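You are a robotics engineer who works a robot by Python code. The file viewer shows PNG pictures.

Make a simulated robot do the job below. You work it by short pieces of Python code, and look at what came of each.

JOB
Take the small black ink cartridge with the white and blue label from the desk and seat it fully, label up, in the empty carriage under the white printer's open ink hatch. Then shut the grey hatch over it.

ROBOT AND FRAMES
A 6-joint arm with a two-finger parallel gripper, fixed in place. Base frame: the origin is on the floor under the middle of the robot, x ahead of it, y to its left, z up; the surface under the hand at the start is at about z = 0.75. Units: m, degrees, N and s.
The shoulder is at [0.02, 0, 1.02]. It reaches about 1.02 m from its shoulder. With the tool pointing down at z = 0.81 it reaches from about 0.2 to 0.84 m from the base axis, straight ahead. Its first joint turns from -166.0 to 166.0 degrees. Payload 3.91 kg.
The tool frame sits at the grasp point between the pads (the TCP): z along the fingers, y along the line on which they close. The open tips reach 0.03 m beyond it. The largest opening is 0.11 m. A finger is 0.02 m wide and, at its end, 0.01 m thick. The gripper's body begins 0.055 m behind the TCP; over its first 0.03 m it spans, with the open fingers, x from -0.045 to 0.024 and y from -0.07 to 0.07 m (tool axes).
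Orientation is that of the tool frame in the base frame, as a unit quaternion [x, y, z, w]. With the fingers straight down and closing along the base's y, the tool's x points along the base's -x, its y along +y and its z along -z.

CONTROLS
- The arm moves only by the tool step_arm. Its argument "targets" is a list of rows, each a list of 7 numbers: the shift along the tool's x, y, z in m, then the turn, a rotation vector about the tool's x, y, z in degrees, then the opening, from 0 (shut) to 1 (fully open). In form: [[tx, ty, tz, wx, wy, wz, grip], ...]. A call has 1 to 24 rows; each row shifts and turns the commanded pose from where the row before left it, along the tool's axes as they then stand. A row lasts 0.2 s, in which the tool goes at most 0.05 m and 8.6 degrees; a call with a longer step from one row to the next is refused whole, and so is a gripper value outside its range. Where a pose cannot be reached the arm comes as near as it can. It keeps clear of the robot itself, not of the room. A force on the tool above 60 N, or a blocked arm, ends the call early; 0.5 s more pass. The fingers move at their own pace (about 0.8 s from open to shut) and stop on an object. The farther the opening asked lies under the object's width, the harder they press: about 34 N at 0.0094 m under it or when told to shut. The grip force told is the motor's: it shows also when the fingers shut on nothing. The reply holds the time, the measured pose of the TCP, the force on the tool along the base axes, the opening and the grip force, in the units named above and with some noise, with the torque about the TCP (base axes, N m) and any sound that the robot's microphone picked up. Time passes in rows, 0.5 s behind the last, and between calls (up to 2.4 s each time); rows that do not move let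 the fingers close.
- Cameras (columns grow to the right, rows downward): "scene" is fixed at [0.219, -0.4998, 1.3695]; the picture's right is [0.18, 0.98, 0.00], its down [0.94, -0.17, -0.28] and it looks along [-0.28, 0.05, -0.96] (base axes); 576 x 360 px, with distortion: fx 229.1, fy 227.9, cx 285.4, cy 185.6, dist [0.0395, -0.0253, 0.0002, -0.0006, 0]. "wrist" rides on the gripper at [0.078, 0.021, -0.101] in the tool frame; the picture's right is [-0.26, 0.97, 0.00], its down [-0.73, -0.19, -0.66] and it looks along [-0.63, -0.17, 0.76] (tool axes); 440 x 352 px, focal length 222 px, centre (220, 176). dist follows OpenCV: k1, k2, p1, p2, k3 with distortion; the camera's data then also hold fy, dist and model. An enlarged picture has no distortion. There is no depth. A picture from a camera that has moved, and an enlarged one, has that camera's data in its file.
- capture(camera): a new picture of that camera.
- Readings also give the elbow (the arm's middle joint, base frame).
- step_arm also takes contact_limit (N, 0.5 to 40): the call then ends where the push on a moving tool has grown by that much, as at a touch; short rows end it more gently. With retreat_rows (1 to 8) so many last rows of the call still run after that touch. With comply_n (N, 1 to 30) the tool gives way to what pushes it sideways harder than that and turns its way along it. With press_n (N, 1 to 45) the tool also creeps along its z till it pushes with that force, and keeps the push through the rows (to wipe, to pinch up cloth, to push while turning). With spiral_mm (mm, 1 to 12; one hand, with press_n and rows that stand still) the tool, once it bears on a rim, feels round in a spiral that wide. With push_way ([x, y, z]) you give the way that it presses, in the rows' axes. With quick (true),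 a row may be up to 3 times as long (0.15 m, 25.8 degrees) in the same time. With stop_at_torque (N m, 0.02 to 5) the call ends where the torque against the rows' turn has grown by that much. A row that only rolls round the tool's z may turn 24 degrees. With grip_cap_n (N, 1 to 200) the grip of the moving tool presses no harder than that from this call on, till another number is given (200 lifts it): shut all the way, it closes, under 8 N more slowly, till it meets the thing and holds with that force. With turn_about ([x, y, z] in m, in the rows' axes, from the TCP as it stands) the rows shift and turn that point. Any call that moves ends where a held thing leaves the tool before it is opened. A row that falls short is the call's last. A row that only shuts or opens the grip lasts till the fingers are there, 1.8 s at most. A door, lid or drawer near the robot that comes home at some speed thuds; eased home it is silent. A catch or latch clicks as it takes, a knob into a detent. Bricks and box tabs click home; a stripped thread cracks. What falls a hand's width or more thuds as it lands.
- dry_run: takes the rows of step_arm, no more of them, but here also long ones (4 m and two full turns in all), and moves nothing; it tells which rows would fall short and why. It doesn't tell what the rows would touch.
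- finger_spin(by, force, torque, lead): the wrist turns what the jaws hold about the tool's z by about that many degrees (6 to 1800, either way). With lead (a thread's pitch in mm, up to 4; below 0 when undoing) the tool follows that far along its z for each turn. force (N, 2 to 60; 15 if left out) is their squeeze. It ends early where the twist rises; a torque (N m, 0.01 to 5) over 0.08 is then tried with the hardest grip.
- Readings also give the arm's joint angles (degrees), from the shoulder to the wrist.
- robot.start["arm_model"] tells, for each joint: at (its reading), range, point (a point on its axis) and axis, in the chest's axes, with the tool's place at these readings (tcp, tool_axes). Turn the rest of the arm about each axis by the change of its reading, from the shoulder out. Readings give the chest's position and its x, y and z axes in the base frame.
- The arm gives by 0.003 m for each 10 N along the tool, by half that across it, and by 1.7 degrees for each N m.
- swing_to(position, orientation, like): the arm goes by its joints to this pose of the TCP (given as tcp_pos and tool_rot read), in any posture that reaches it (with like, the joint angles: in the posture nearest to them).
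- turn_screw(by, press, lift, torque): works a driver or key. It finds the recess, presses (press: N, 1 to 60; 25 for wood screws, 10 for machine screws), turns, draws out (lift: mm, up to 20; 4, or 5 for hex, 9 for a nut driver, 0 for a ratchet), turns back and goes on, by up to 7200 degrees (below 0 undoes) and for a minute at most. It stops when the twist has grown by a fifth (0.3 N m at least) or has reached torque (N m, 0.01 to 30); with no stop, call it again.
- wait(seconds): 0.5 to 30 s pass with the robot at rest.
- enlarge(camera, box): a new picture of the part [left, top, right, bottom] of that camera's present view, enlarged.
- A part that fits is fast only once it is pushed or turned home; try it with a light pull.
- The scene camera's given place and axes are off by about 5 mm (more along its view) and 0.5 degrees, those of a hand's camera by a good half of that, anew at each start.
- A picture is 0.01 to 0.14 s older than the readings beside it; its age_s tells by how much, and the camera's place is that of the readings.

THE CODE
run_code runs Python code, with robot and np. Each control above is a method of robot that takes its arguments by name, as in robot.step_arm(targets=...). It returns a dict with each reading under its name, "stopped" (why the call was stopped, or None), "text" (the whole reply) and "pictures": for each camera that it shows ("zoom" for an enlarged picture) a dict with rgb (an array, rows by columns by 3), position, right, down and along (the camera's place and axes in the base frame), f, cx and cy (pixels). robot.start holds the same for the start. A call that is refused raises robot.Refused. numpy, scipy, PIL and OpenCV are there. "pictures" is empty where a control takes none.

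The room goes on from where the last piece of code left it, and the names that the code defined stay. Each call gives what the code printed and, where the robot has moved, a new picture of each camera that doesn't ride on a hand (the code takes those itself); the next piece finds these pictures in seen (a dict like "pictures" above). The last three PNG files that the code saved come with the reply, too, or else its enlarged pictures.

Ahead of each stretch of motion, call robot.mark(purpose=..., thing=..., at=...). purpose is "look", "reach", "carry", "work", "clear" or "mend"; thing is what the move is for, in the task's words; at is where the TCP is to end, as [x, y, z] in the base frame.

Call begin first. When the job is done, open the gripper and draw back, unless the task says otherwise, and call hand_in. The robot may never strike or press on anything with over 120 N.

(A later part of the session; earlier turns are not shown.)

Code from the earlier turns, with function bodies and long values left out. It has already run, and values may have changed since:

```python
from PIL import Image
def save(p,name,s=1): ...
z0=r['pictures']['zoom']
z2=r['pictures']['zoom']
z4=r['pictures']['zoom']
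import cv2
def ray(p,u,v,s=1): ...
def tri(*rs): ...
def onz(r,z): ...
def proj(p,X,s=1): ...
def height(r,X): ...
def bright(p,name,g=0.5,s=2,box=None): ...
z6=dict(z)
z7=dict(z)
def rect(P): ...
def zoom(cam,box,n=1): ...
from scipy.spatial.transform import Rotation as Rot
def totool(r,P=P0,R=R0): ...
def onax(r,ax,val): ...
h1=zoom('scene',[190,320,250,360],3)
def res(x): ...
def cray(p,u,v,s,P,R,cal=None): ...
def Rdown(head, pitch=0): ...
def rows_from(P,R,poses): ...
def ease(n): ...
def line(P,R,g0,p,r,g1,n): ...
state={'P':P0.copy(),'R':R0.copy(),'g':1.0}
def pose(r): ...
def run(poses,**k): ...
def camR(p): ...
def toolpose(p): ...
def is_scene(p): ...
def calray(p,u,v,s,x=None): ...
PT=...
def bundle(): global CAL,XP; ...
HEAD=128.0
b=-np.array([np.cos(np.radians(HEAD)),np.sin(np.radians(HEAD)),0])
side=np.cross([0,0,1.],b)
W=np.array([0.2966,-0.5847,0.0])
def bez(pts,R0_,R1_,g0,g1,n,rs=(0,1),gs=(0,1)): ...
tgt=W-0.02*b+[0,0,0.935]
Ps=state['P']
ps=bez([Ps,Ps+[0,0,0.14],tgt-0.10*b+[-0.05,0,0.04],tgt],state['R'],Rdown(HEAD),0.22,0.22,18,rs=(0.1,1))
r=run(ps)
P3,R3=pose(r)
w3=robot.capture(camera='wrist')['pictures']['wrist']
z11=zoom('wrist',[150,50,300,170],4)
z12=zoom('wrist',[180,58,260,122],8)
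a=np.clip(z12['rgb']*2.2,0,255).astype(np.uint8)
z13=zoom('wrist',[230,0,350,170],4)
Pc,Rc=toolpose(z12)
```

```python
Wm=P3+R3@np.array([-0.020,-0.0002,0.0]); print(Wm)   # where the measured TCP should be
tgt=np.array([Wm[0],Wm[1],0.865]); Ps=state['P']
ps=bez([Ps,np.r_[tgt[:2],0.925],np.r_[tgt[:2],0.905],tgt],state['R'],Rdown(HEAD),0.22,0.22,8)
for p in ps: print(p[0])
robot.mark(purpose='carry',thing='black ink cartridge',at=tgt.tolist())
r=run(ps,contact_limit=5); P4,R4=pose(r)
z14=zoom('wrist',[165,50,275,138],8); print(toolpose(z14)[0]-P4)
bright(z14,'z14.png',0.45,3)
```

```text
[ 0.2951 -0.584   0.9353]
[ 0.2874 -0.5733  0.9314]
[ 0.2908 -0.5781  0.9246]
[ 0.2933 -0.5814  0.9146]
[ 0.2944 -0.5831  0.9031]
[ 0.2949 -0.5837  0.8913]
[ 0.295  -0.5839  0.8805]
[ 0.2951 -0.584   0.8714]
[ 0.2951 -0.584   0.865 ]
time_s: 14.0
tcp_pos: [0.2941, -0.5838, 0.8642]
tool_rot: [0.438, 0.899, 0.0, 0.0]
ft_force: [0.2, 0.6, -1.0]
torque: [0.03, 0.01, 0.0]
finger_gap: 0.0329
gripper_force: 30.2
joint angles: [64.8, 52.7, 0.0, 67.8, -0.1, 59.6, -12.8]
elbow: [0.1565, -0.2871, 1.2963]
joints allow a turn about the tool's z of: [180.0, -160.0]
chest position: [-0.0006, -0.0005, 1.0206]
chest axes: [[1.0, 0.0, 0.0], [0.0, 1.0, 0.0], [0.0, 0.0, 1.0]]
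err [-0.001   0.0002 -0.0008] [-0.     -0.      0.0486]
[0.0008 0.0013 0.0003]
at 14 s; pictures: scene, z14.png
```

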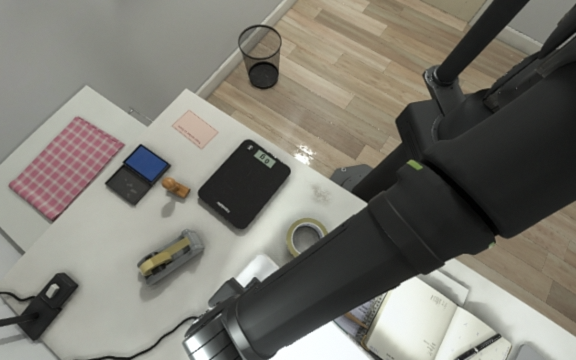

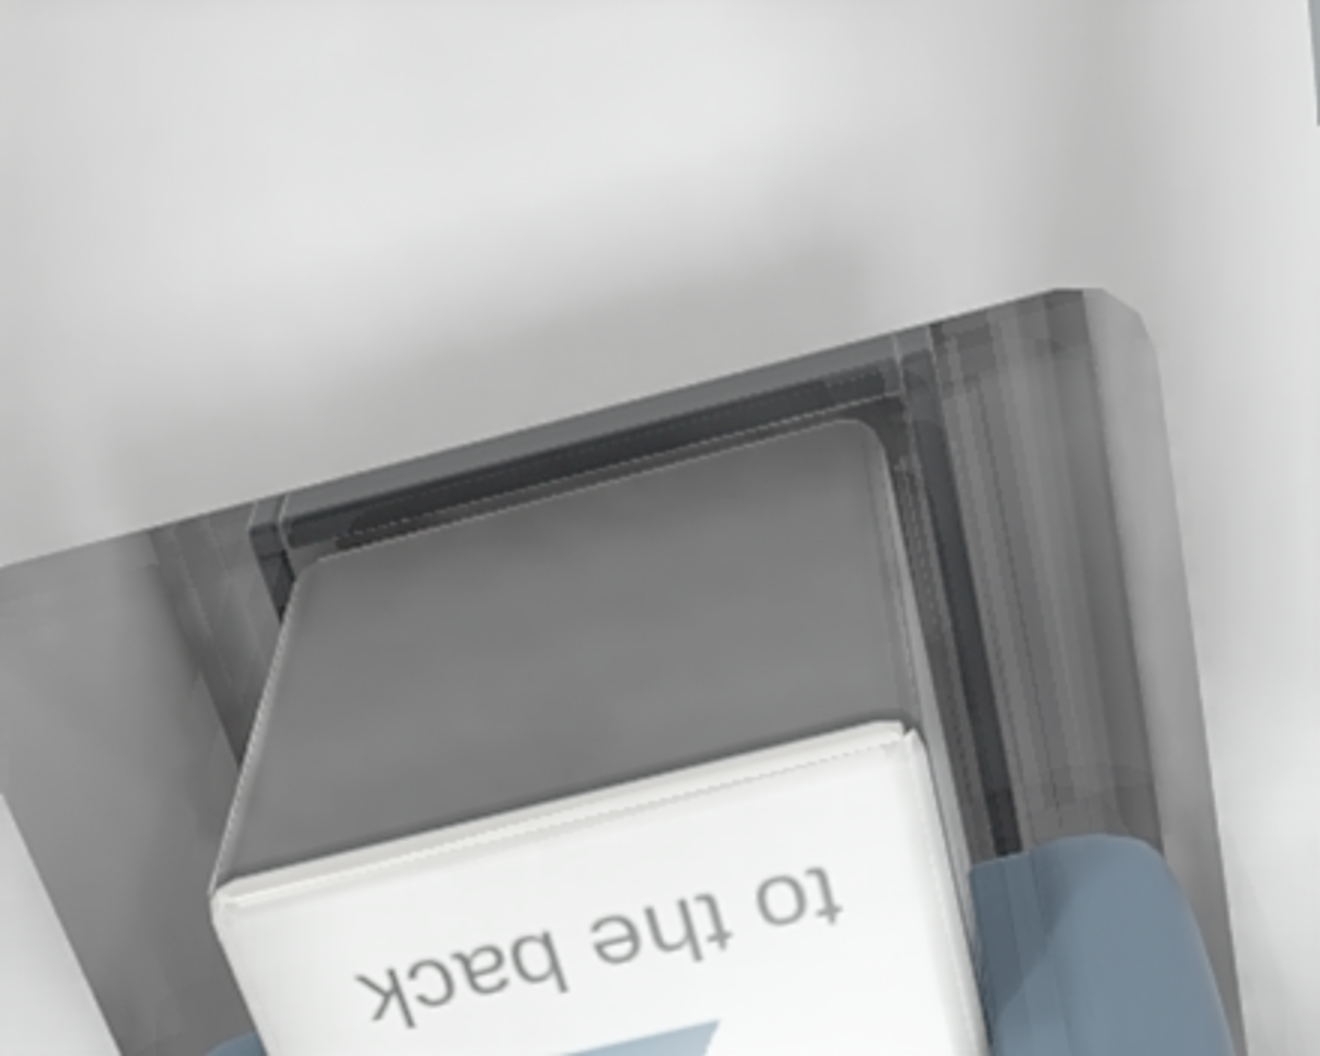

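```python
PT['ro1'].append((z14,(250,528),3)); PT['ro2'].append((z14,(935,353),3))
PT['ri1'].append((z14,(290,550),3)); PT['ri2'].append((z14,(905,395),3))
PT['B'].append((z14,(1120,300),3))
bundle()
Pc,Rc=toolpose(z14)
for zr in (0.805,0.807,0.809):
    q=[Rc.T@(onz(calray(z14,*a,3),zr)-Pc) for a in [(290,550),(905,395),(996,852),(250,528),(935,353),(1022,850)]]; print(zr,np.array(q))
print([onax(totool(calray(z14,*a,3),Pc,Rc),2,0.052) for a in [(330,558),(845,420)]])
```

```text
cost 19.516471723804543 cal [ 0.0005 -0.0025  0.0023 -0.0001 -0.0003 -0.0018 -0.0048 -0.0031 -0.0003
  0.0122  0.0012  0.0042  0.0011 -0.0003 -0.0186] sd [0.0004 0.0002 0.001  0.0012 0.0013 0.001  0.0012 0.0012 0.0011 0.0024
 0.0021 0.0012 0.0002 0.0009 0.0094]
tip [ 0.0419 -0.3929  0.7909] [0.0002 0.0004 0.0013]
t2 [ 0.0369 -0.3861  0.791 ] [0.0003 0.0004 0.0013]
t3 [ 0.0466 -0.3858  0.7909] [0.0002 0.0004 0.0013]
o1 [ 0.2965 -0.5964  0.794 ] [0.0006 0.0006 0.0017]
o2 [ 0.3088 -0.5868  0.7942] [0.0006 0.0006 0.0017]
o3 [ 0.3148 -0.5944  0.7942] [0.0007 0.0007 0.0017]
o4 [ 0.3024 -0.6041  0.7941] [0.0006 0.0007 0.0017]
H1 [ 0.295  -0.6366  0.8407] [0.0006 0.0007 0.0016]
H2 [ 0.348  -0.5959  0.8403] [0.0007 0.0006 0.0017]
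T1 [ 0.3139 -0.6614  0.9215] [0.0007 0.0008 0.0015]
glass [ 0.2805 -0.4991  0.8371] [0.0004 0.0003 0.0014]
ro1 [ 0.2619 -0.5717  0.8102] [0.0002 0.0007 0.0022]
ro2 [ 0.2934 -0.5471  0.8116] [0.0006 0.0007 0.0032]
ri1 [ 0.2644 -0.571   0.8128] [0.0002 0.0007 0.0022]
ri2 [ 0.2925 -0.5494  0.813 ] [0.0006 0.0007 0.0031]
paper [ 0.4128 -0.58    0.8371] [0.0021 0.0012 0.0027]
A [ 0.2495 -0.5697  0.837 ] [0.0003 0.0004 0.0014]
B [ 0.2951 -0.5355  0.8362] [0.0004 0.0004 0.0015]
rb2 [ 0.3292 -0.5937  0.8081] [0.0007 0.0006 0.0017]
rbi1 [ 0.2983 -0.6159  0.8086] [0.0006 0.0007 0.0017]
0.805 [[ 0.025  -0.0185  0.0596]
 [ 0.0244  0.019   0.0595]
 [-0.0053  0.019   0.0595]
 [ 0.0269 -0.0203  0.0596]
 [ 0.0263  0.0211  0.0595]
 [-0.0056  0.0206  0.0595]]
0.807 [[ 0.0257 -0.018   0.0576]
 [ 0.0251  0.019   0.0575]
 [-0.0042  0.019   0.0575]
 [ 0.0275 -0.0198  0.0576]
 [ 0.0269  0.021   0.0575]
 [-0.0045  0.0206  0.0575]]
0.809 [[ 0.0264 -0.0175  0.0556]
 [ 0.0258  0.019   0.0555]
 [-0.0032  0.019   0.0555]
 [ 0.0282 -0.0193  0.0556]
 [ 0.0276  0.021   0.0555]
 [-0.0034  0.0206  0.0555]]
[array([ 0.0265, -0.0146,  0.052 ]), array([0.0265, 0.0155, 0.052 ])]
at 14 s; pictures: none, as the robot has not moved
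```

```python
Ps=state['P']; Rs=state['R']
p1=Ps+Rs@np.array([-0.0014,0,0.002]); tgt=p1.copy(); tgt[2]=0.841
ps=[(p1,Rs,0.22)]+[(p1+(tgt-p1)*k/8,Rs,0.22) for k in range(1,9)]
robot.mark(purpose='carry',thing='black ink cartridge',at=[float(tgt[0]),float(tgt[1]),0.844])
r=run(ps,contact_limit=6); P5,R5=pose(r)
z15=zoom('wrist',[150,60,290,172],8); bright(z15,'z15.png',0.45,3)
```

```text
time_s: 15.5
tcp_pos: [0.2961, -0.5854, 0.8579]
tool_rot: [0.438, 0.899, 0.0, -0.001]
ft_force: [0.6, 0.6, 0.7]
torque: [0.01, 0.03, 0.01]
finger_gap: 0.0329
gripper_force: 29.9
joint angles: [64.7, 53.4, 0.0, 67.5, -0.1, 59.2, -12.8]
elbow: [0.156, -0.2884, 1.2969]
joints allow a turn about the tool's z of: [180.0, -160.0]
chest position: [-0.0006, -0.0005, 1.0206]
chest axes: [[1.0, 0.0, 0.0], [0.0, 1.0, 0.0], [0.0, 0.0, 1.0]]
stopped in row 5: the force on the tool changed by as much as was asked; the commanded pose now lies on the row's line, as far along as the tool got
err [ 0.0002 -0.0003  0.0169] [0.0502 0.103  0.0486]
at 16 s; pictures: scene, z15.png
```

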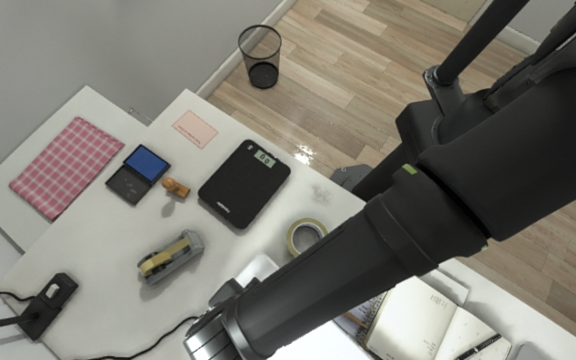

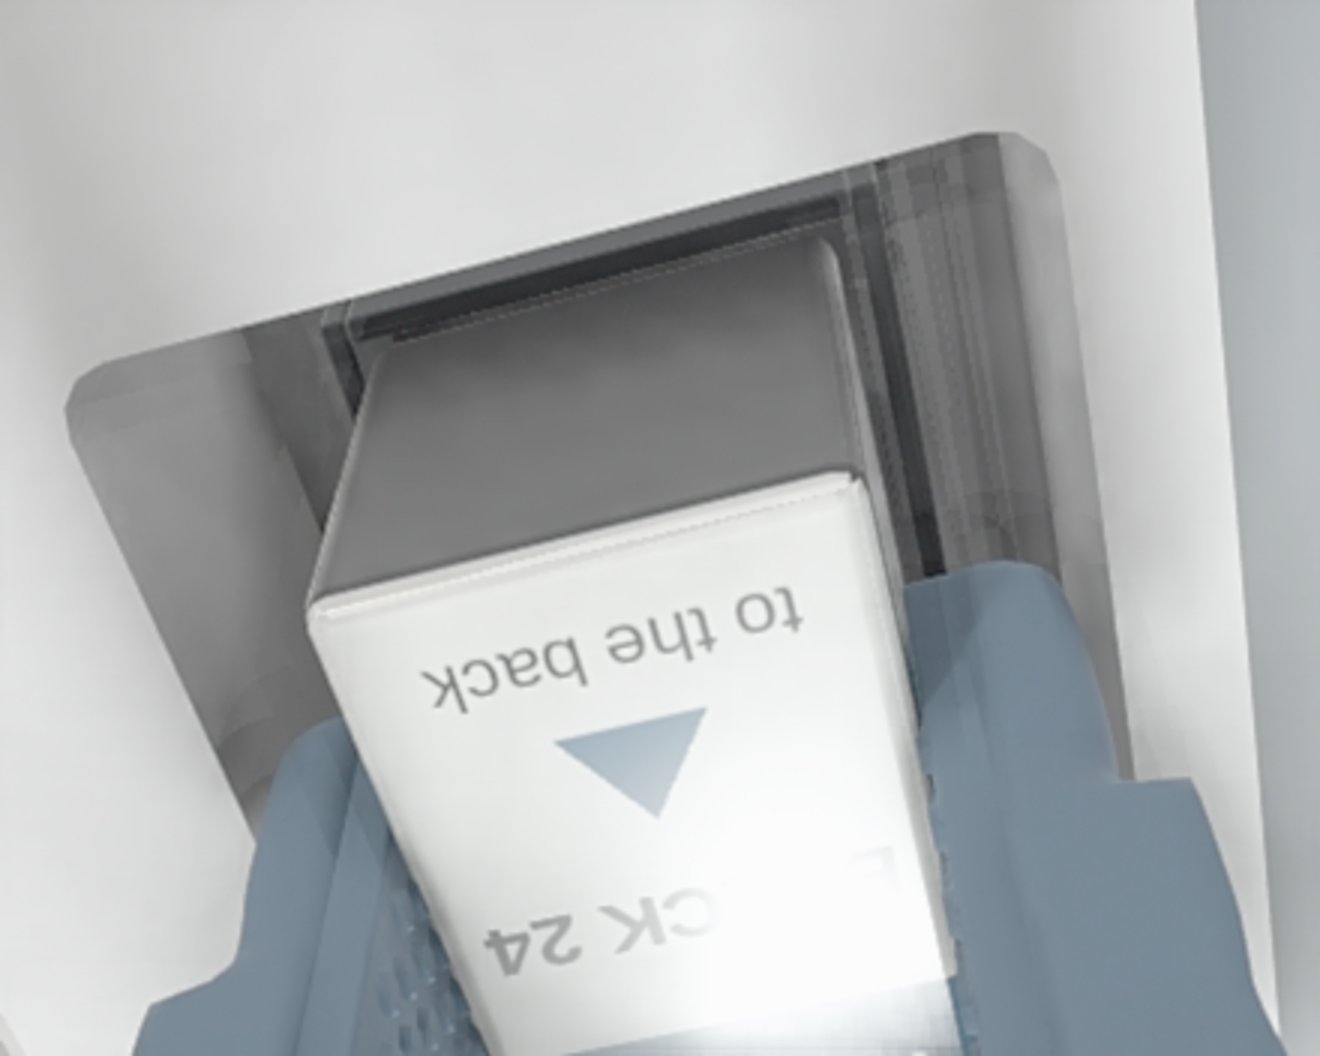

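```python
z16=zoom('wrist',[175,68,255,132],10); bright(z16,'z16.png',0.4,3)
Pc,Rc=toolpose(z15); print(Pc-P5)
for zz in (0.052,0.054):
    print(zz,np.array([onax(totool(calray(z15,*a,3),Pc,Rc),2,zz) for a in [(357,345),(848,217),(324,322),(875,187),(925,575),(385,350),(815,237)]]))
Pa,Ra=toolpose(z11)
for a,b_ in [((658,820),(614,852)),((553,742),(517,780)),((708,707),(661,747))]:
    print(onax(totool(calray(z15,*a,3),Pc,Rc),2,0.014),onax(totool(calray(z11,*b_,3),Pa,Ra),2,0.014))
```

```text
[-0.0003  0.0015  0.0003]
0.052 [[ 0.0273 -0.0177  0.052 ]
 [ 0.027   0.0186  0.052 ]
 [ 0.0295 -0.0195  0.052 ]
 [ 0.0285  0.0208  0.052 ]
 [-0.0013  0.019   0.052 ]
 [ 0.0264 -0.0159  0.052 ]
 [ 0.0263  0.0161  0.052 ]]
0.054 [[ 0.0266 -0.0182  0.054 ]
 [ 0.0263  0.0186  0.054 ]
 [ 0.0289 -0.02    0.054 ]
 [ 0.0279  0.0209  0.054 ]
 [-0.0024  0.019   0.054 ]
 [ 0.0258 -0.0163  0.054 ]
 [ 0.0256  0.0161  0.054 ]]
[ 0.0062 -0.0006  0.014 ] [ 0.0063 -0.0006  0.014 ]
[ 0.0135 -0.0055  0.014 ] [ 0.0135 -0.0054  0.014 ]
[0.0134 0.0045 0.014 ] [0.0135 0.0045 0.014 ]
at 16 s; pictures: z16.png
```

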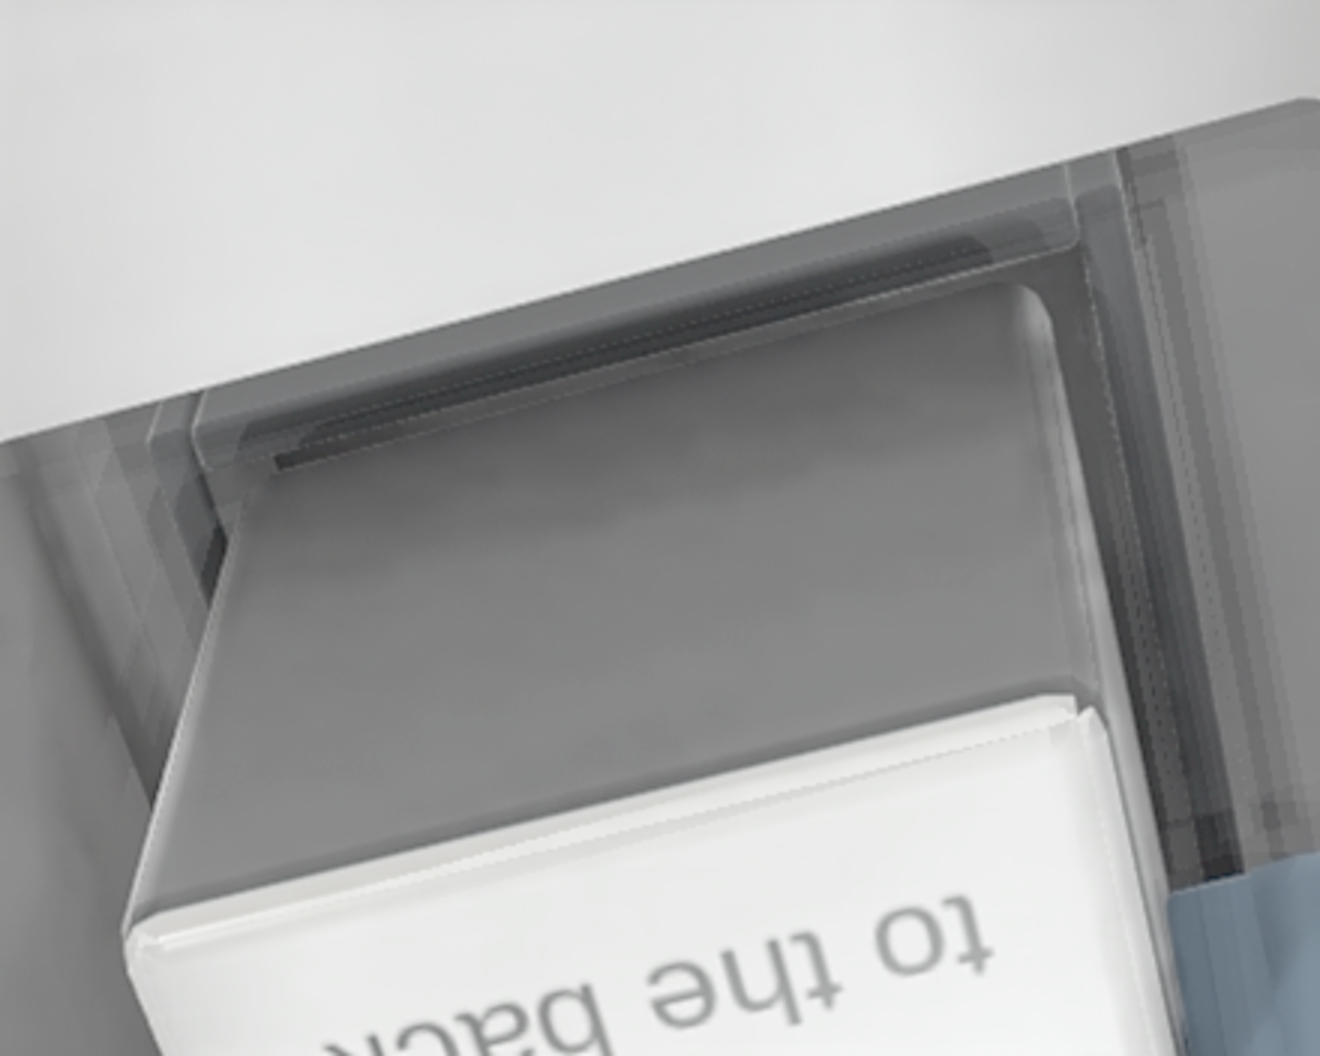

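```python
robot.mark(purpose='work',thing='black ink cartridge',at=[0.296,-0.585,0.857])
r=robot.step_arm(targets=[[0,0,0,0,0,0,0.22]]*4,press_n=4); print(r['text'])
P6,R6=pose(r); F=np.array(r.get('mean force',r['ft_force'])); Tq=np.array(r['torque'])
print('tool F',R6.T@np.array(r['ft_force']),R6.T@F,'tool T',R6.T@Tq)
```

```text
time_s: 16.6
tcp_pos: [0.2962, -0.5855, 0.8578]
tool_rot: [0.438, 0.899, 0.0, -0.002]
ft_force: [-0.2, 0.8, 2.9]
mean force: [0.37, 0.06, 2.76]
torque: [0.02, 0.06, -0.01]
finger_gap: 0.0329
gripper_force: 30.0
joint angles: [64.7, 53.4, 0.0, 67.4, -0.2, 59.4, -12.7]
elbow: [0.1548, -0.2896, 1.2929]
joints allow a turn about the tool's z of: [180.0, -160.0]
chest position: [-0.0006, -0.0005, 1.0206]
chest axes: [[1.0, 0.0, 0.0], [0.0, 1.0, 0.0], [0.0, 0.0, 1.0]]
tool F [ 0.7637  0.3305 -2.8979] [-0.1709  0.3235 -2.7612] tool T [0.0349 0.0527 0.01  ]
at 17 s; pictures: scene
```

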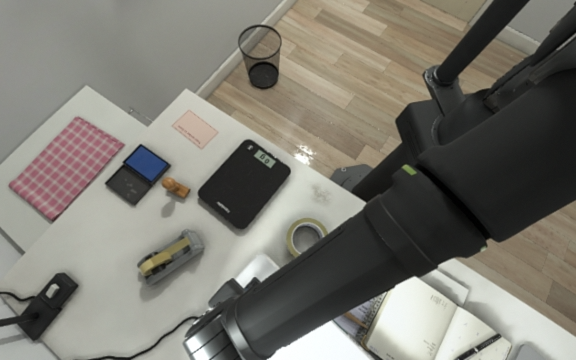

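```python
robot.mark(purpose='work',thing='black ink cartridge',at=[0.297,-0.586,0.844])
r=robot.step_arm(targets=[[-0.0005,0.0004,0,0,0,0,0.22]]*2+[[0,0,0,0,0,0,0.22]]*8,press_n=4); print(r['text'])
P6,R6=pose(r); F=np.array(r.get('mean force',r['ft_force'])); Tq=np.array(r['torque'])
print('tool F',R6.T@np.array(r['ft_force']),R6.T@F,'tool T',R6.T@Tq)
z17=zoom('wrist',[150,60,290,172],8); bright(z17,'z17.png',0.45,3)
```

```text
time_s: 18.9
tcp_pos: [0.2961, -0.5838, 0.8452]
tool_rot: [0.438, 0.899, -0.001, -0.001]
ft_force: [-0.1, -0.1, 0.5]
mean force: [-0.12, -0.1, -0.35]
torque: [0.0, 0.03, 0.0]
finger_gap: 0.0329
gripper_force: 30.5
joint angles: [64.7, 54.4, 0.0, 67.6, -0.1, 58.1, -12.7]
elbow: [0.1588, -0.2912, 1.2891]
joints allow a turn about the tool's z of: [180.0, -160.0]
chest position: [-0.0006, -0.0005, 1.0206]
chest axes: [[1.0, 0.0, 0.0], [0.0, 1.0, 0.0], [0.0, 0.0, 1.0]]
tool F [-0.0167 -0.1417 -0.4996] [-0.0051 -0.1552  0.3504] tool T [ 0.0236  0.0185 -0.    ]
at 19 s; pictures: scene, z17.png
```

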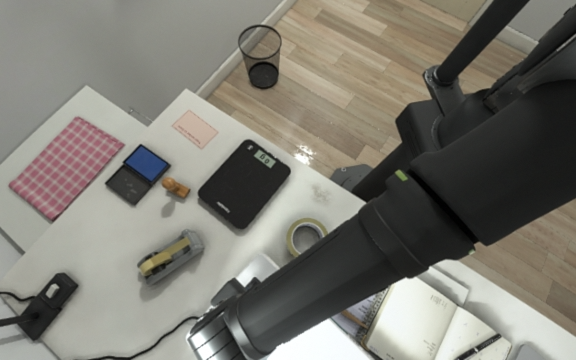

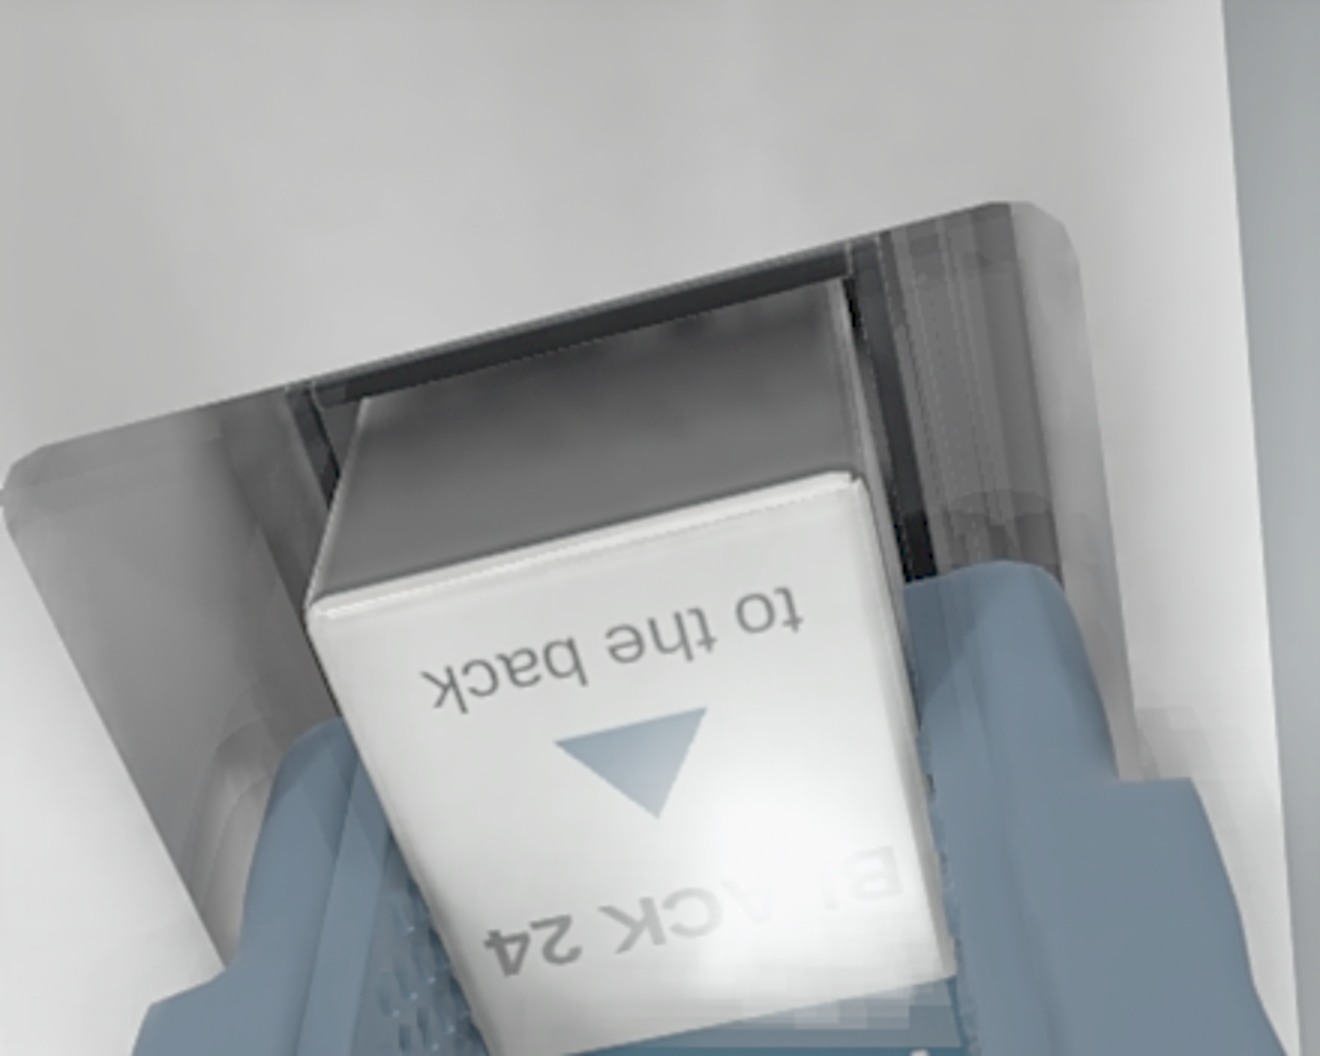

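```python
robot.mark(purpose='work',thing='black ink cartridge',at=[0.296,-0.584,0.843])
r=robot.step_arm(targets=[[0,0,0,0,0,0,0.22]]*7,press_n=14); print(r['text'])
P7,R7=pose(r); F=np.array(r.get('mean force',r['ft_force'])); Tq=np.array(r['torque'])
print('tool F',R7.T@np.array(r['ft_force']),R7.T@F,'tool T',R7.T@Tq)
z18=zoom('wrist',[150,60,290,172],8); bright(z18,'z18.png',0.6,3); print(toolpose(z18)[0],toolpose(z17)[0],toolpose(z15)[0])
```

```text
time_s: 20.4
tcp_pos: [0.2965, -0.5846, 0.8456]
tool_rot: [0.438, 0.899, -0.001, -0.001]
ft_force: [-1.2, 4.1, 15.7]
mean force: [-1.48, 2.48, 12.57]
torque: [0.09, 0.05, -0.02]
finger_gap: 0.0329
gripper_force: 30.0
joint angles: [64.7, 54.6, 0.0, 67.5, -0.2, 57.9, -12.7]
elbow: [0.1576, -0.2955, 1.2878]
joints allow a turn about the tool's z of: [180.0, -160.0]
chest position: [-0.0008, -0.0001, 1.0206]
chest axes: [[1.0, 0.0, 0.0002], [0.0, 1.0, -0.0004], [-0.0002, 0.0004, 1.0]]
tool F [  3.9828   1.54   -15.7005] [  2.8767   0.3294 -12.5683] tool T [-0.0161  0.1017  0.0197]
[ 0.2971 -0.584   0.8445] [ 0.2961 -0.5848  0.8467] [ 0.2958 -0.5839  0.8582]
at 20 s; pictures: scene, z18.png
```

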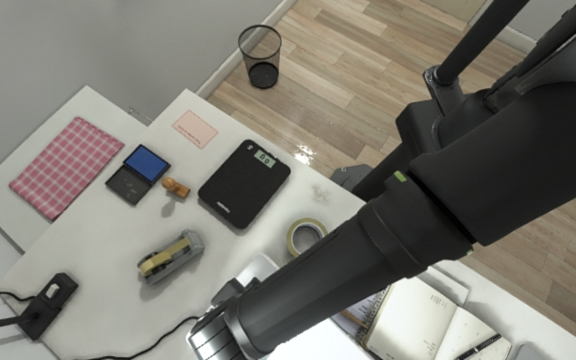

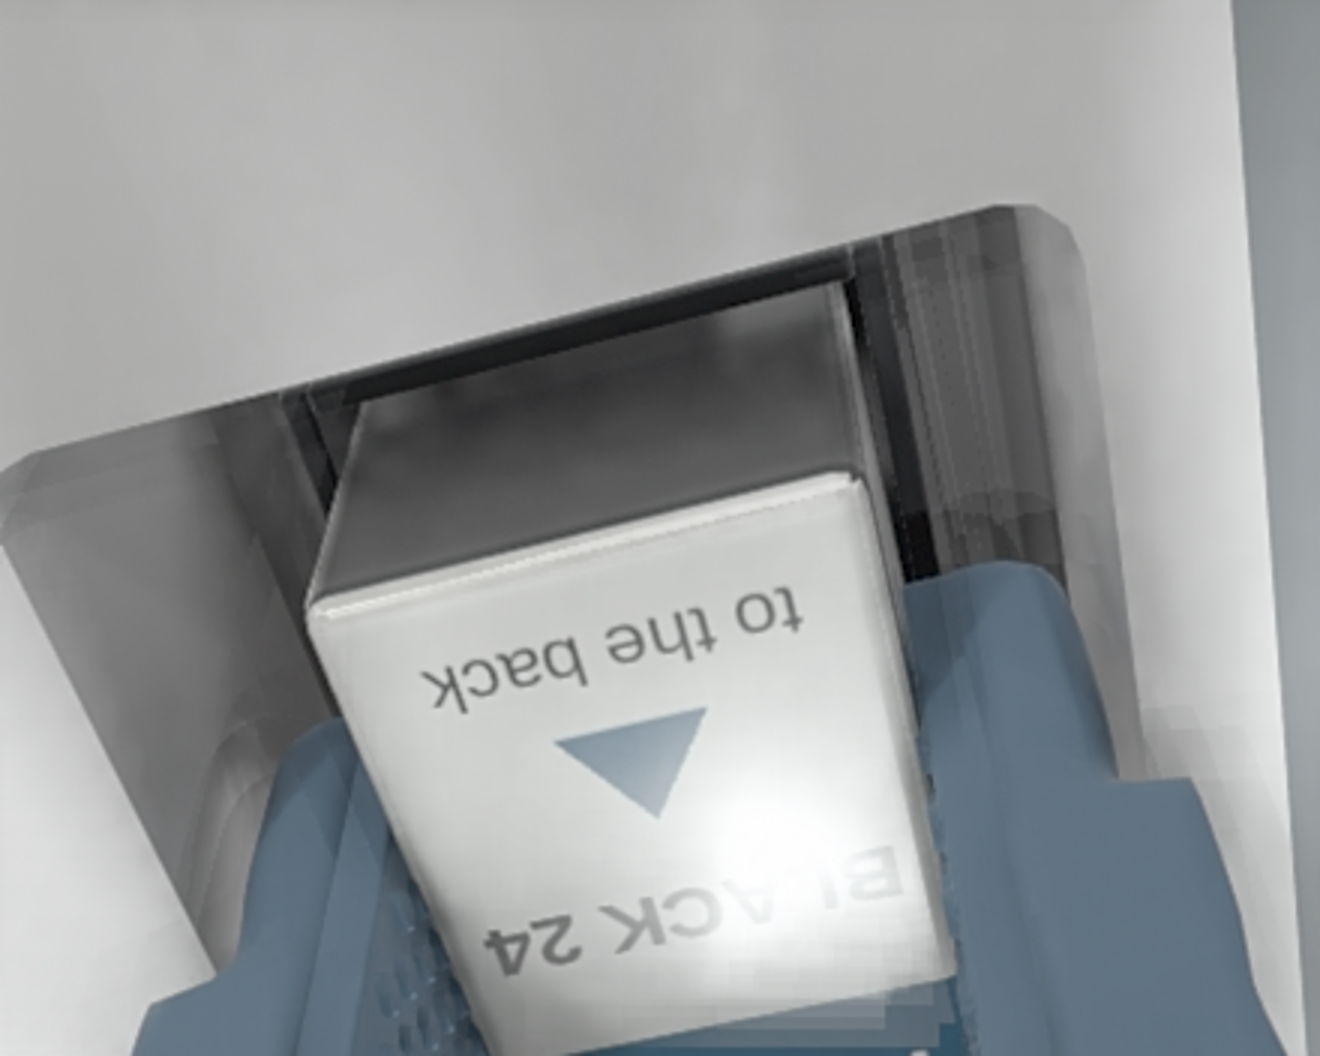

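```python
def edge_pts(p,a,b_,s=3,n=25,hw=5):
    g=cv2.cvtColor(p['rgb'],cv2.COLOR_RGB2GRAY).astype(np.float32)
    a=(np.array(a)+0.5)/s-0.5; b_=(np.array(b_)+0.5)/s-0.5; d=b_-a; nn=np.array([-d[1],d[0]])/np.linalg.norm(d)
    from scipy.ndimage import map_coordinates
    out=[]
    for t in np.linspace(0,1,n):
        c=a+d*t; u=np.linspace(-hw,hw,hw*8+1); q=c+u[:,None]*nn
        v=map_coordinates(g,[q[:,1],q[:,0]],order=3,mode='nearest'); gr=np.abs(np.gradient(v)); k=np.argmax(gr); lo,hi=max(k-5,0),min(k+6,len(u))
        out.append(c+nn*np.sum(u[lo:hi]*gr[lo:hi])/np.sum(gr[lo:hi]))
    return np.array(out)
def ey(p,a,b_,h):
    Pc,Rc=toolpose(p); Q=np.array([onax(totool(calray(p,u,v,1),Pc,Rc),2,h) for u,v in edge_pts(p,a,b_)])
    k=np.polyfit(Q[:,0],Q[:,1],1); return np.polyval(k,0.025)
E={'z15':(z15,[(80,460),(240,800)],[(1064,230),(1100,500)],[(1197,30),(1255,700)]),
   'z17':(z17,[(20,560),(200,900)],[(1084,300),(1125,640)],[(1224,30),(1278,700)]),
   'z18':(z18,[(15,570),(190,915)],[(1090,305),(1130,640)],[(1233,30),(1285,700)])}
for n,(p,l,r_,g_) in E.items():
    print(n,[(h,round(ey(p,*r_,h)-ey(p,*l,h),5),round(ey(p,*g_,h)-ey(p,*l,h),5)) for h in (0.007,0.008,0.009,0.021,0.022)])
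# carriage depth from the start wrist view
X=tri(calray(z6,812,800,3),calray(z7,765,497,3))[0]; print(X, height(calray(z7,750,595,3),X), height(calray(z7,752,602,3),X))
X=onz(calray(z7,480,352,3),X[2]); print(X, height(calray(z7,408,437,3),X))
a=np.clip(z7['rgb']*3.2,0,255).astype(np.uint8); Image.fromarray(a).resize((440*6,352*6),Image.BICUBIC).crop((700,500,1800,1400)).save('z7c.png')
```

```text
z15 [(0.007, np.float64(0.05215), np.float64(0.05917)), (0.008, np.float64(0.05264), np.float64(0.05973)), (0.009, np.float64(0.05313), np.float64(0.06029)), (0.021, np.float64(0.05906), np.float64(0.06701)), (0.022, np.float64(0.05956), np.float64(0.06757))]
z17 [(0.007, np.float64(0.05804), np.float64(0.06586)), (0.008, np.float64(0.05859), np.float64(0.06648)), (0.009, np.float64(0.05914), np.float64(0.06711)), (0.021, np.float64(0.06574), np.float64(0.07459)), (0.022, np.float64(0.06629), np.float64(0.07521))]
z18 [(0.007, np.float64(0.059), np.float64(0.06695)), (0.008, np.float64(0.05956), np.float64(0.06759)), (0.009, np.float64(0.06012), np.float64(0.06822)), (0.021, np.float64(0.06683), np.float64(0.07583)), (0.022, np.float64(0.06739), np.float64(0.07646))]
[ 0.3268 -0.5933  0.7948] [ 0.3271 -0.593   0.8082] [ 0.3272 -0.5927  0.8091]
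[ 0.3012 -0.6127  0.7948] [ 0.2986 -0.6165  0.8081]
at 20 s; pictures: z7c.png
```

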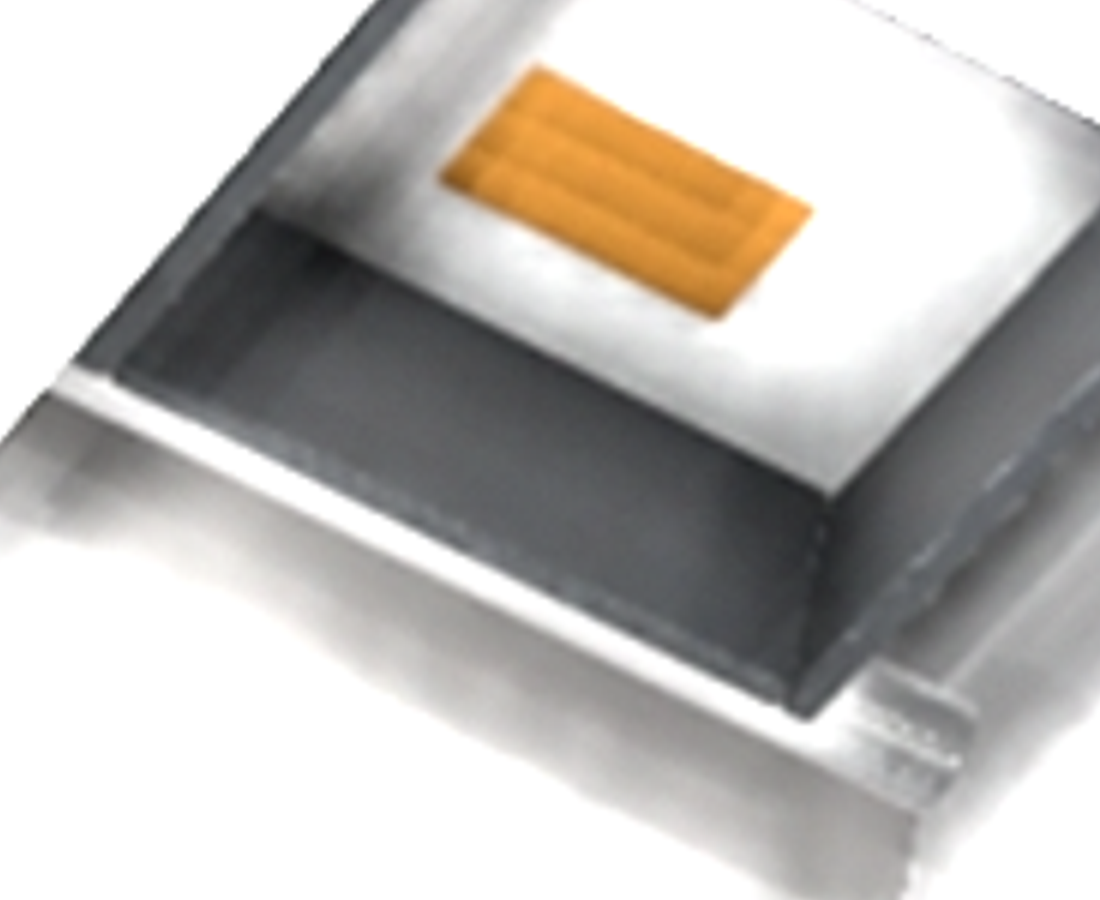

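```python
state['R']=Rdown(HEAD); state['P']=np.array([0.2965,-0.5845,0.845-0.0042])
Rs=state['R']; p1=np.array([0.2965,-0.5845,0.8445])
tgt=p1+0.025*b; tgt[2]=0.975
ps=[(p1,Rs,0.22),(p1,Rs,0.336),(p1,Rs,0.336),(p1+[0,0,0.004],Rs,0.336),(p1+[0,0,0.014],Rs,0.336),(p1+[0,0,0.030],Rs,0.336)]
p2=ps[-1][0]
ps+=[(p2+[0,0,0.022],Rs,0.38),(p2+[0,0,0.046]+0.003*b,Rs,0.44),(p2+[0,0,0.068]+0.009*b,Rs,0.48),(p2+[0,0,0.087]+0.017*b,Rs,0.48),(tgt,Rs,0.48)]
robot.mark(purpose='clear',thing='black ink cartridge',at=tgt.tolist())
r=run(ps); P8,R8=pose(r)
w8=robot.capture(camera='wrist')['pictures']['wrist']; save(w8,'w8.png',2); print(toolpose(w8)[0]-P8)
z19=zoom('wrist',[160,20,290,124],6); bright(z19,'z19.png',0.7,3)
z20=zoom('wrist',[160,120,290,224],6); bright(z20,'z20.png',0.7,3)
```

```text
time_s: 23.3
tcp_pos: [0.3128, -0.6061, 0.973]
tool_rot: [0.438, 0.899, -0.001, -0.001]
ft_force: [-0.3, 1.0, -1.0]
torque: [0.01, 0.03, 0.0]
finger_gap: 0.0525
gripper_force: 0.1
joint angles: [64.2, 48.9, 0.0, 57.5, -0.1, 73.6, -12.2]
elbow: [0.15, -0.2634, 1.3196]
joints allow a turn about the tool's z of: [180.0, -160.0]
chest position: [-0.0006, -0.0005, 1.0206]
chest axes: [[1.0, 0.0, 0.0], [0.0, 1.0, 0.0], [0.0, 0.0, 1.0]]
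err [ 0.0009 -0.0019 -0.002 ] [-0.0528  0.1532  0.0486]
[ 0.0007  0.0012 -0.0002]
at 23 s; pictures: scene, w8.png, z19.png, z20.png
```

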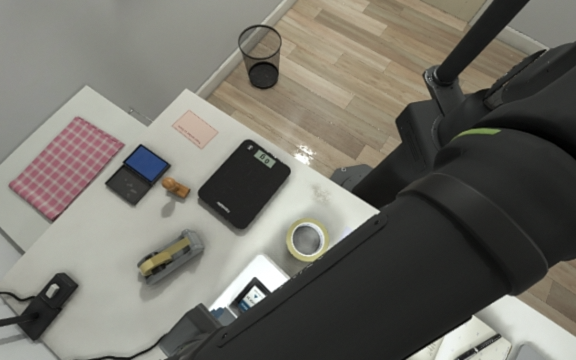

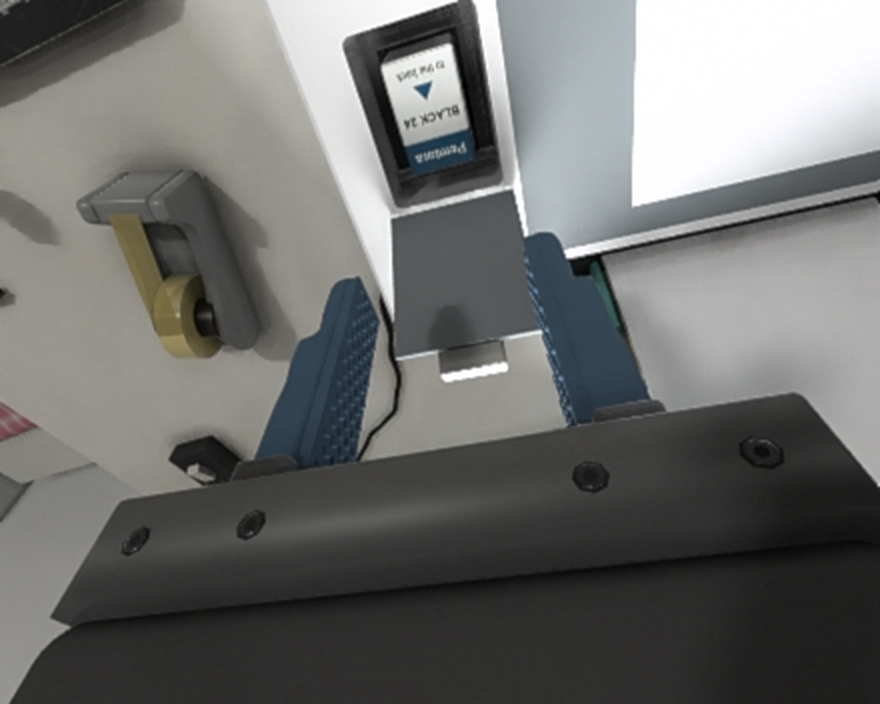

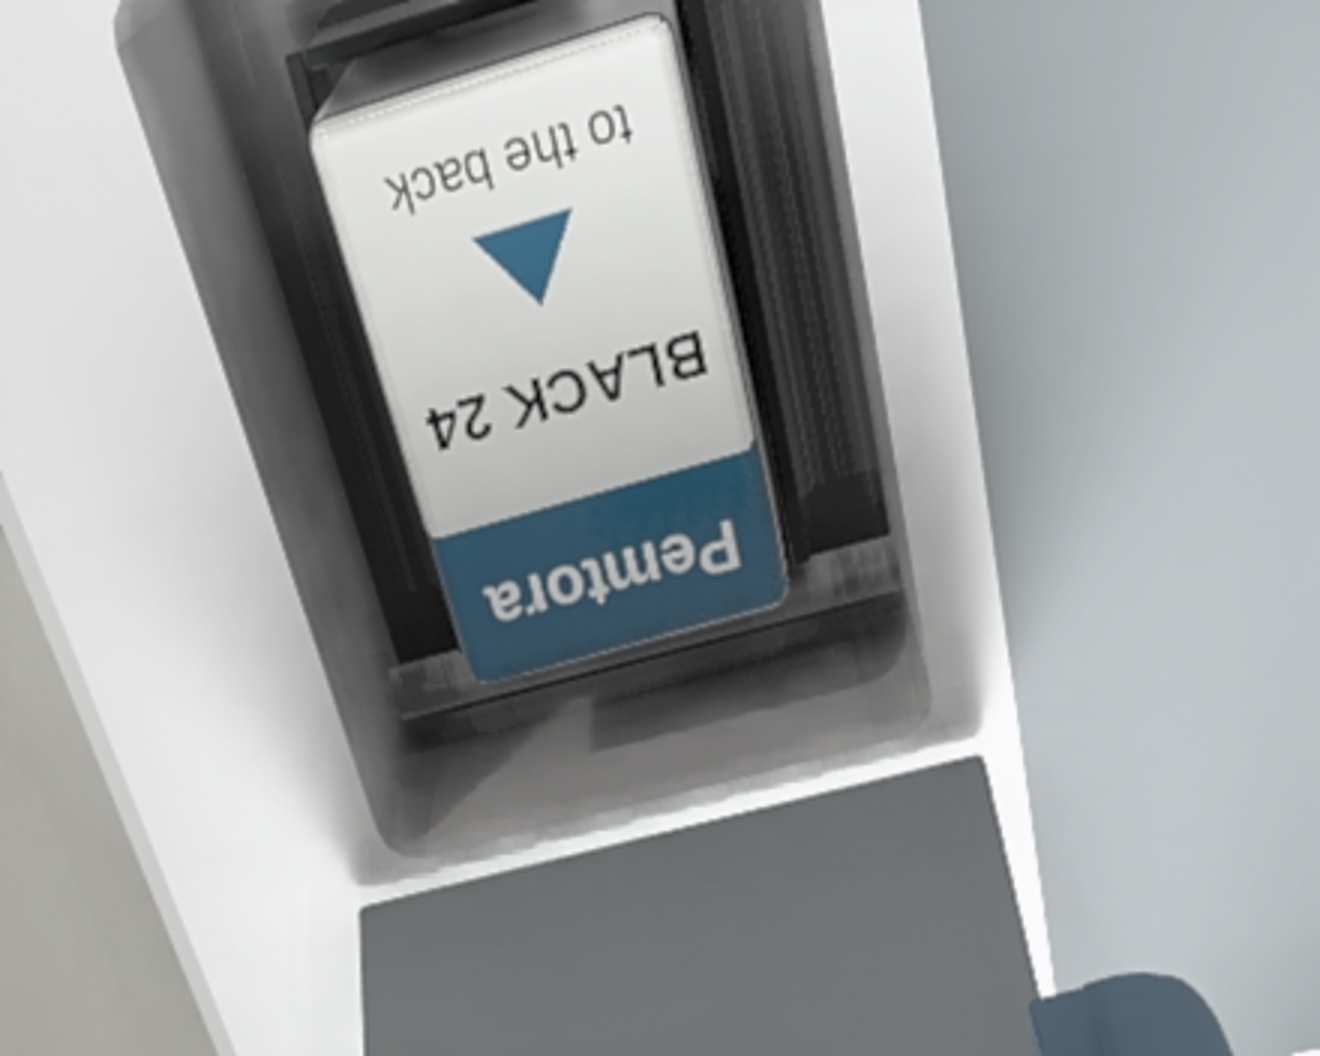

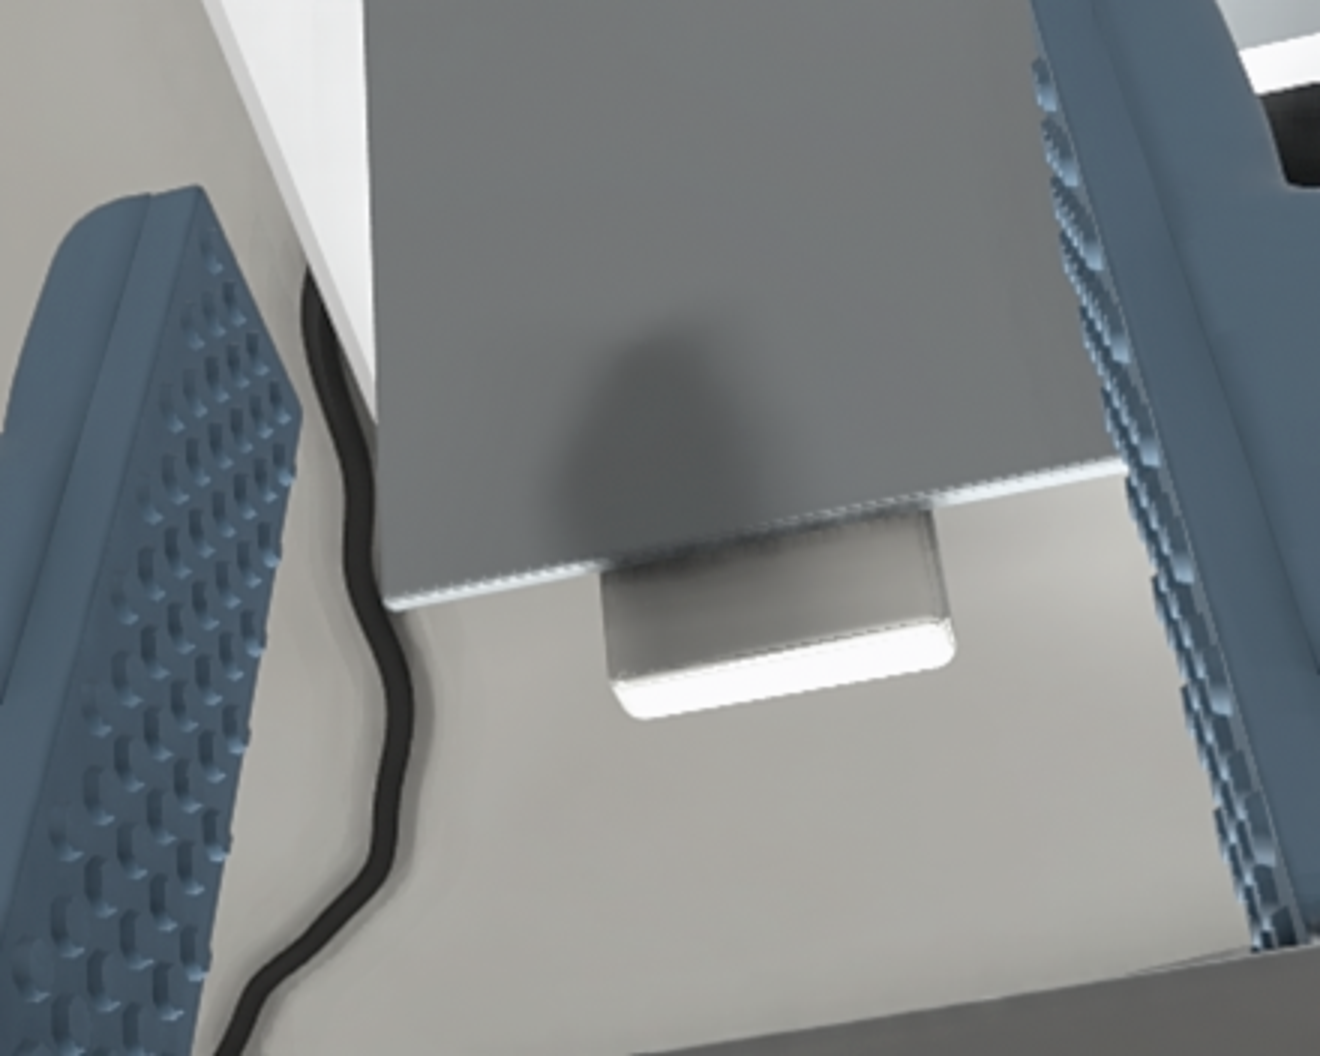

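```python
PT['H1'].append((z19,(360,907),3)); PT['H2'].append((z19,(983,754),3)); PT['T1']=[(h1,(228,208),2),(z4,(126,671),2),(z20,(384,600),3)]
PT['tabL']=[(h1,(283,463),2),(z20,(611,682),3)]; PT['tabR']=[(h1,(501,712),2),(z20,(949,618),3)]
PT['tabLb']=[(h1,(238,513),2),(z20,(634,721),3)]
PT['tabL0']=[(h1,(350,380),2),(z20,(600,573),3)]; PT['tabR0']=[(h1,(565,627),2),(z20,(932,508),3)]
PT['paper'].append((w8,(632,206),2))
bundle()
Hm=(XP['H1']+XP['H2'])/2; ax=XP['H2']-XP['H1']; print('hinge heading',np.degrees(np.arctan2(ax[1],ax[0])))
def pf(X): d=X-Hm; return np.array([d@b,d@side,d[2]])
for n in ('H1','H2','T1','tabL','tabR','tabLb','tabL0','tabR0','A','B','glass','paper'):
    q=pf(XP[n]); print(n,q,'r',round(np.hypot(q[0],q[2]),4),'ang',round(np.degrees(np.arctan2(q[2],-q[0])),1))
print(Hm,side)
```

```text
cost 37.03406320173215 cal [ 0.0001 -0.0023  0.0027  0.0008  0.0001 -0.0003 -0.0038 -0.0028  0.0013
  0.0106  0.0023  0.0038  0.001  -0.0003 -0.0228] sd [0.0004 0.0001 0.001  0.0011 0.0012 0.0009 0.001  0.0011 0.0011 0.0023
 0.0018 0.001  0.0002 0.0009 0.0093]
tip [ 0.0419 -0.3932  0.7908] [0.0002 0.0004 0.0013]
t2 [ 0.0369 -0.3863  0.7909] [0.0003 0.0004 0.0013]
t3 [ 0.0466 -0.386   0.7907] [0.0002 0.0004 0.0013]
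o1 [ 0.2972 -0.5976  0.7927] [0.0006 0.0006 0.0016]
o2 [ 0.3096 -0.588   0.7929] [0.0006 0.0006 0.0016]
o3 [ 0.3156 -0.5956  0.7928] [0.0006 0.0006 0.0016]
o4 [ 0.3031 -0.6053  0.7927] [0.0006 0.0006 0.0016]
H1 [ 0.2959 -0.6383  0.8394] [0.0003 0.0005 0.0014]
H2 [ 0.3496 -0.5975  0.8385] [0.0005 0.0005 0.0015]
T1 [ 0.3139 -0.662   0.9215] [0.0003 0.0006 0.0013]
glass [ 0.2808 -0.4996  0.8364] [0.0003 0.0003 0.0014]
ro1 [ 0.2622 -0.5728  0.8076] [0.0002 0.0007 0.0022]
ro2 [ 0.2944 -0.5483  0.8073] [0.0006 0.0007 0.0031]
ri1 [ 0.2646 -0.572   0.8102] [0.0002 0.0007 0.0021]
ri2 [ 0.2934 -0.5506  0.8089] [0.0006 0.0007 0.003 ]
paper [ 0.4149 -0.5816  0.8346] [0.0009 0.0005 0.0016]
A [ 0.2497 -0.5703  0.8362] [0.0003 0.0004 0.0013]
B [ 0.2955 -0.536   0.8353] [0.0004 0.0004 0.0014]
rb2 [ 0.3301 -0.5949  0.8067] [0.0006 0.0006 0.0016]
rbi1 [ 0.299  -0.6172  0.8073] [0.0006 0.0006 0.0016]
tabL [ 0.3325 -0.6544  0.9325] [0.0005 0.0009 0.0016]
tabR [ 0.3557 -0.6369  0.9319] [0.0007 0.0009 0.0017]
tabLb [ 0.3365 -0.6591  0.9312] [0.0005 0.001  0.0016]
tabL0 [ 0.3298 -0.6509  0.9232] [0.0005 0.001  0.0017]
tabR0 [ 0.3531 -0.6333  0.9228] [0.0007 0.0009 0.0018]
hinge heading 37.20383703192404
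H1 [-0.0005 -0.0337  0.0005] r 0.0007 ang 45.2
H2 [ 0.0005  0.0337 -0.0005] r 0.0007 ang -134.8
T1 [ 0.0293 -0.0341  0.0825] r 0.0876 ang 109.5
tabL [ 0.0347 -0.0147  0.0936] r 0.0998 ang 110.4
tabR [0.0352 0.0143 0.0929] r 0.0994 ang 110.8
tabLb [ 0.0409 -0.0145  0.0923] r 0.1009 ang 113.9
tabL0 [ 0.0303 -0.0147  0.0842] r 0.0895 ang 109.8
tabR0 [0.0308 0.0145 0.0838] r 0.0893 ang 110.2
A [-0.0825 -0.0282 -0.0028] r 0.0826 ang -1.9
B [-0.0814  0.029  -0.0037] r 0.0815 ang -2.6
glass [-0.1191  0.0398 -0.0025] r 0.1191 ang -1.2
paper [ 0.0281  0.095  -0.0044] r 0.0284 ang -171.1
[ 0.3227 -0.6179  0.839 ] [ 0.788   0.6157 -0.    ]
at 23 s; pictures: none, as the robot has not moved
```

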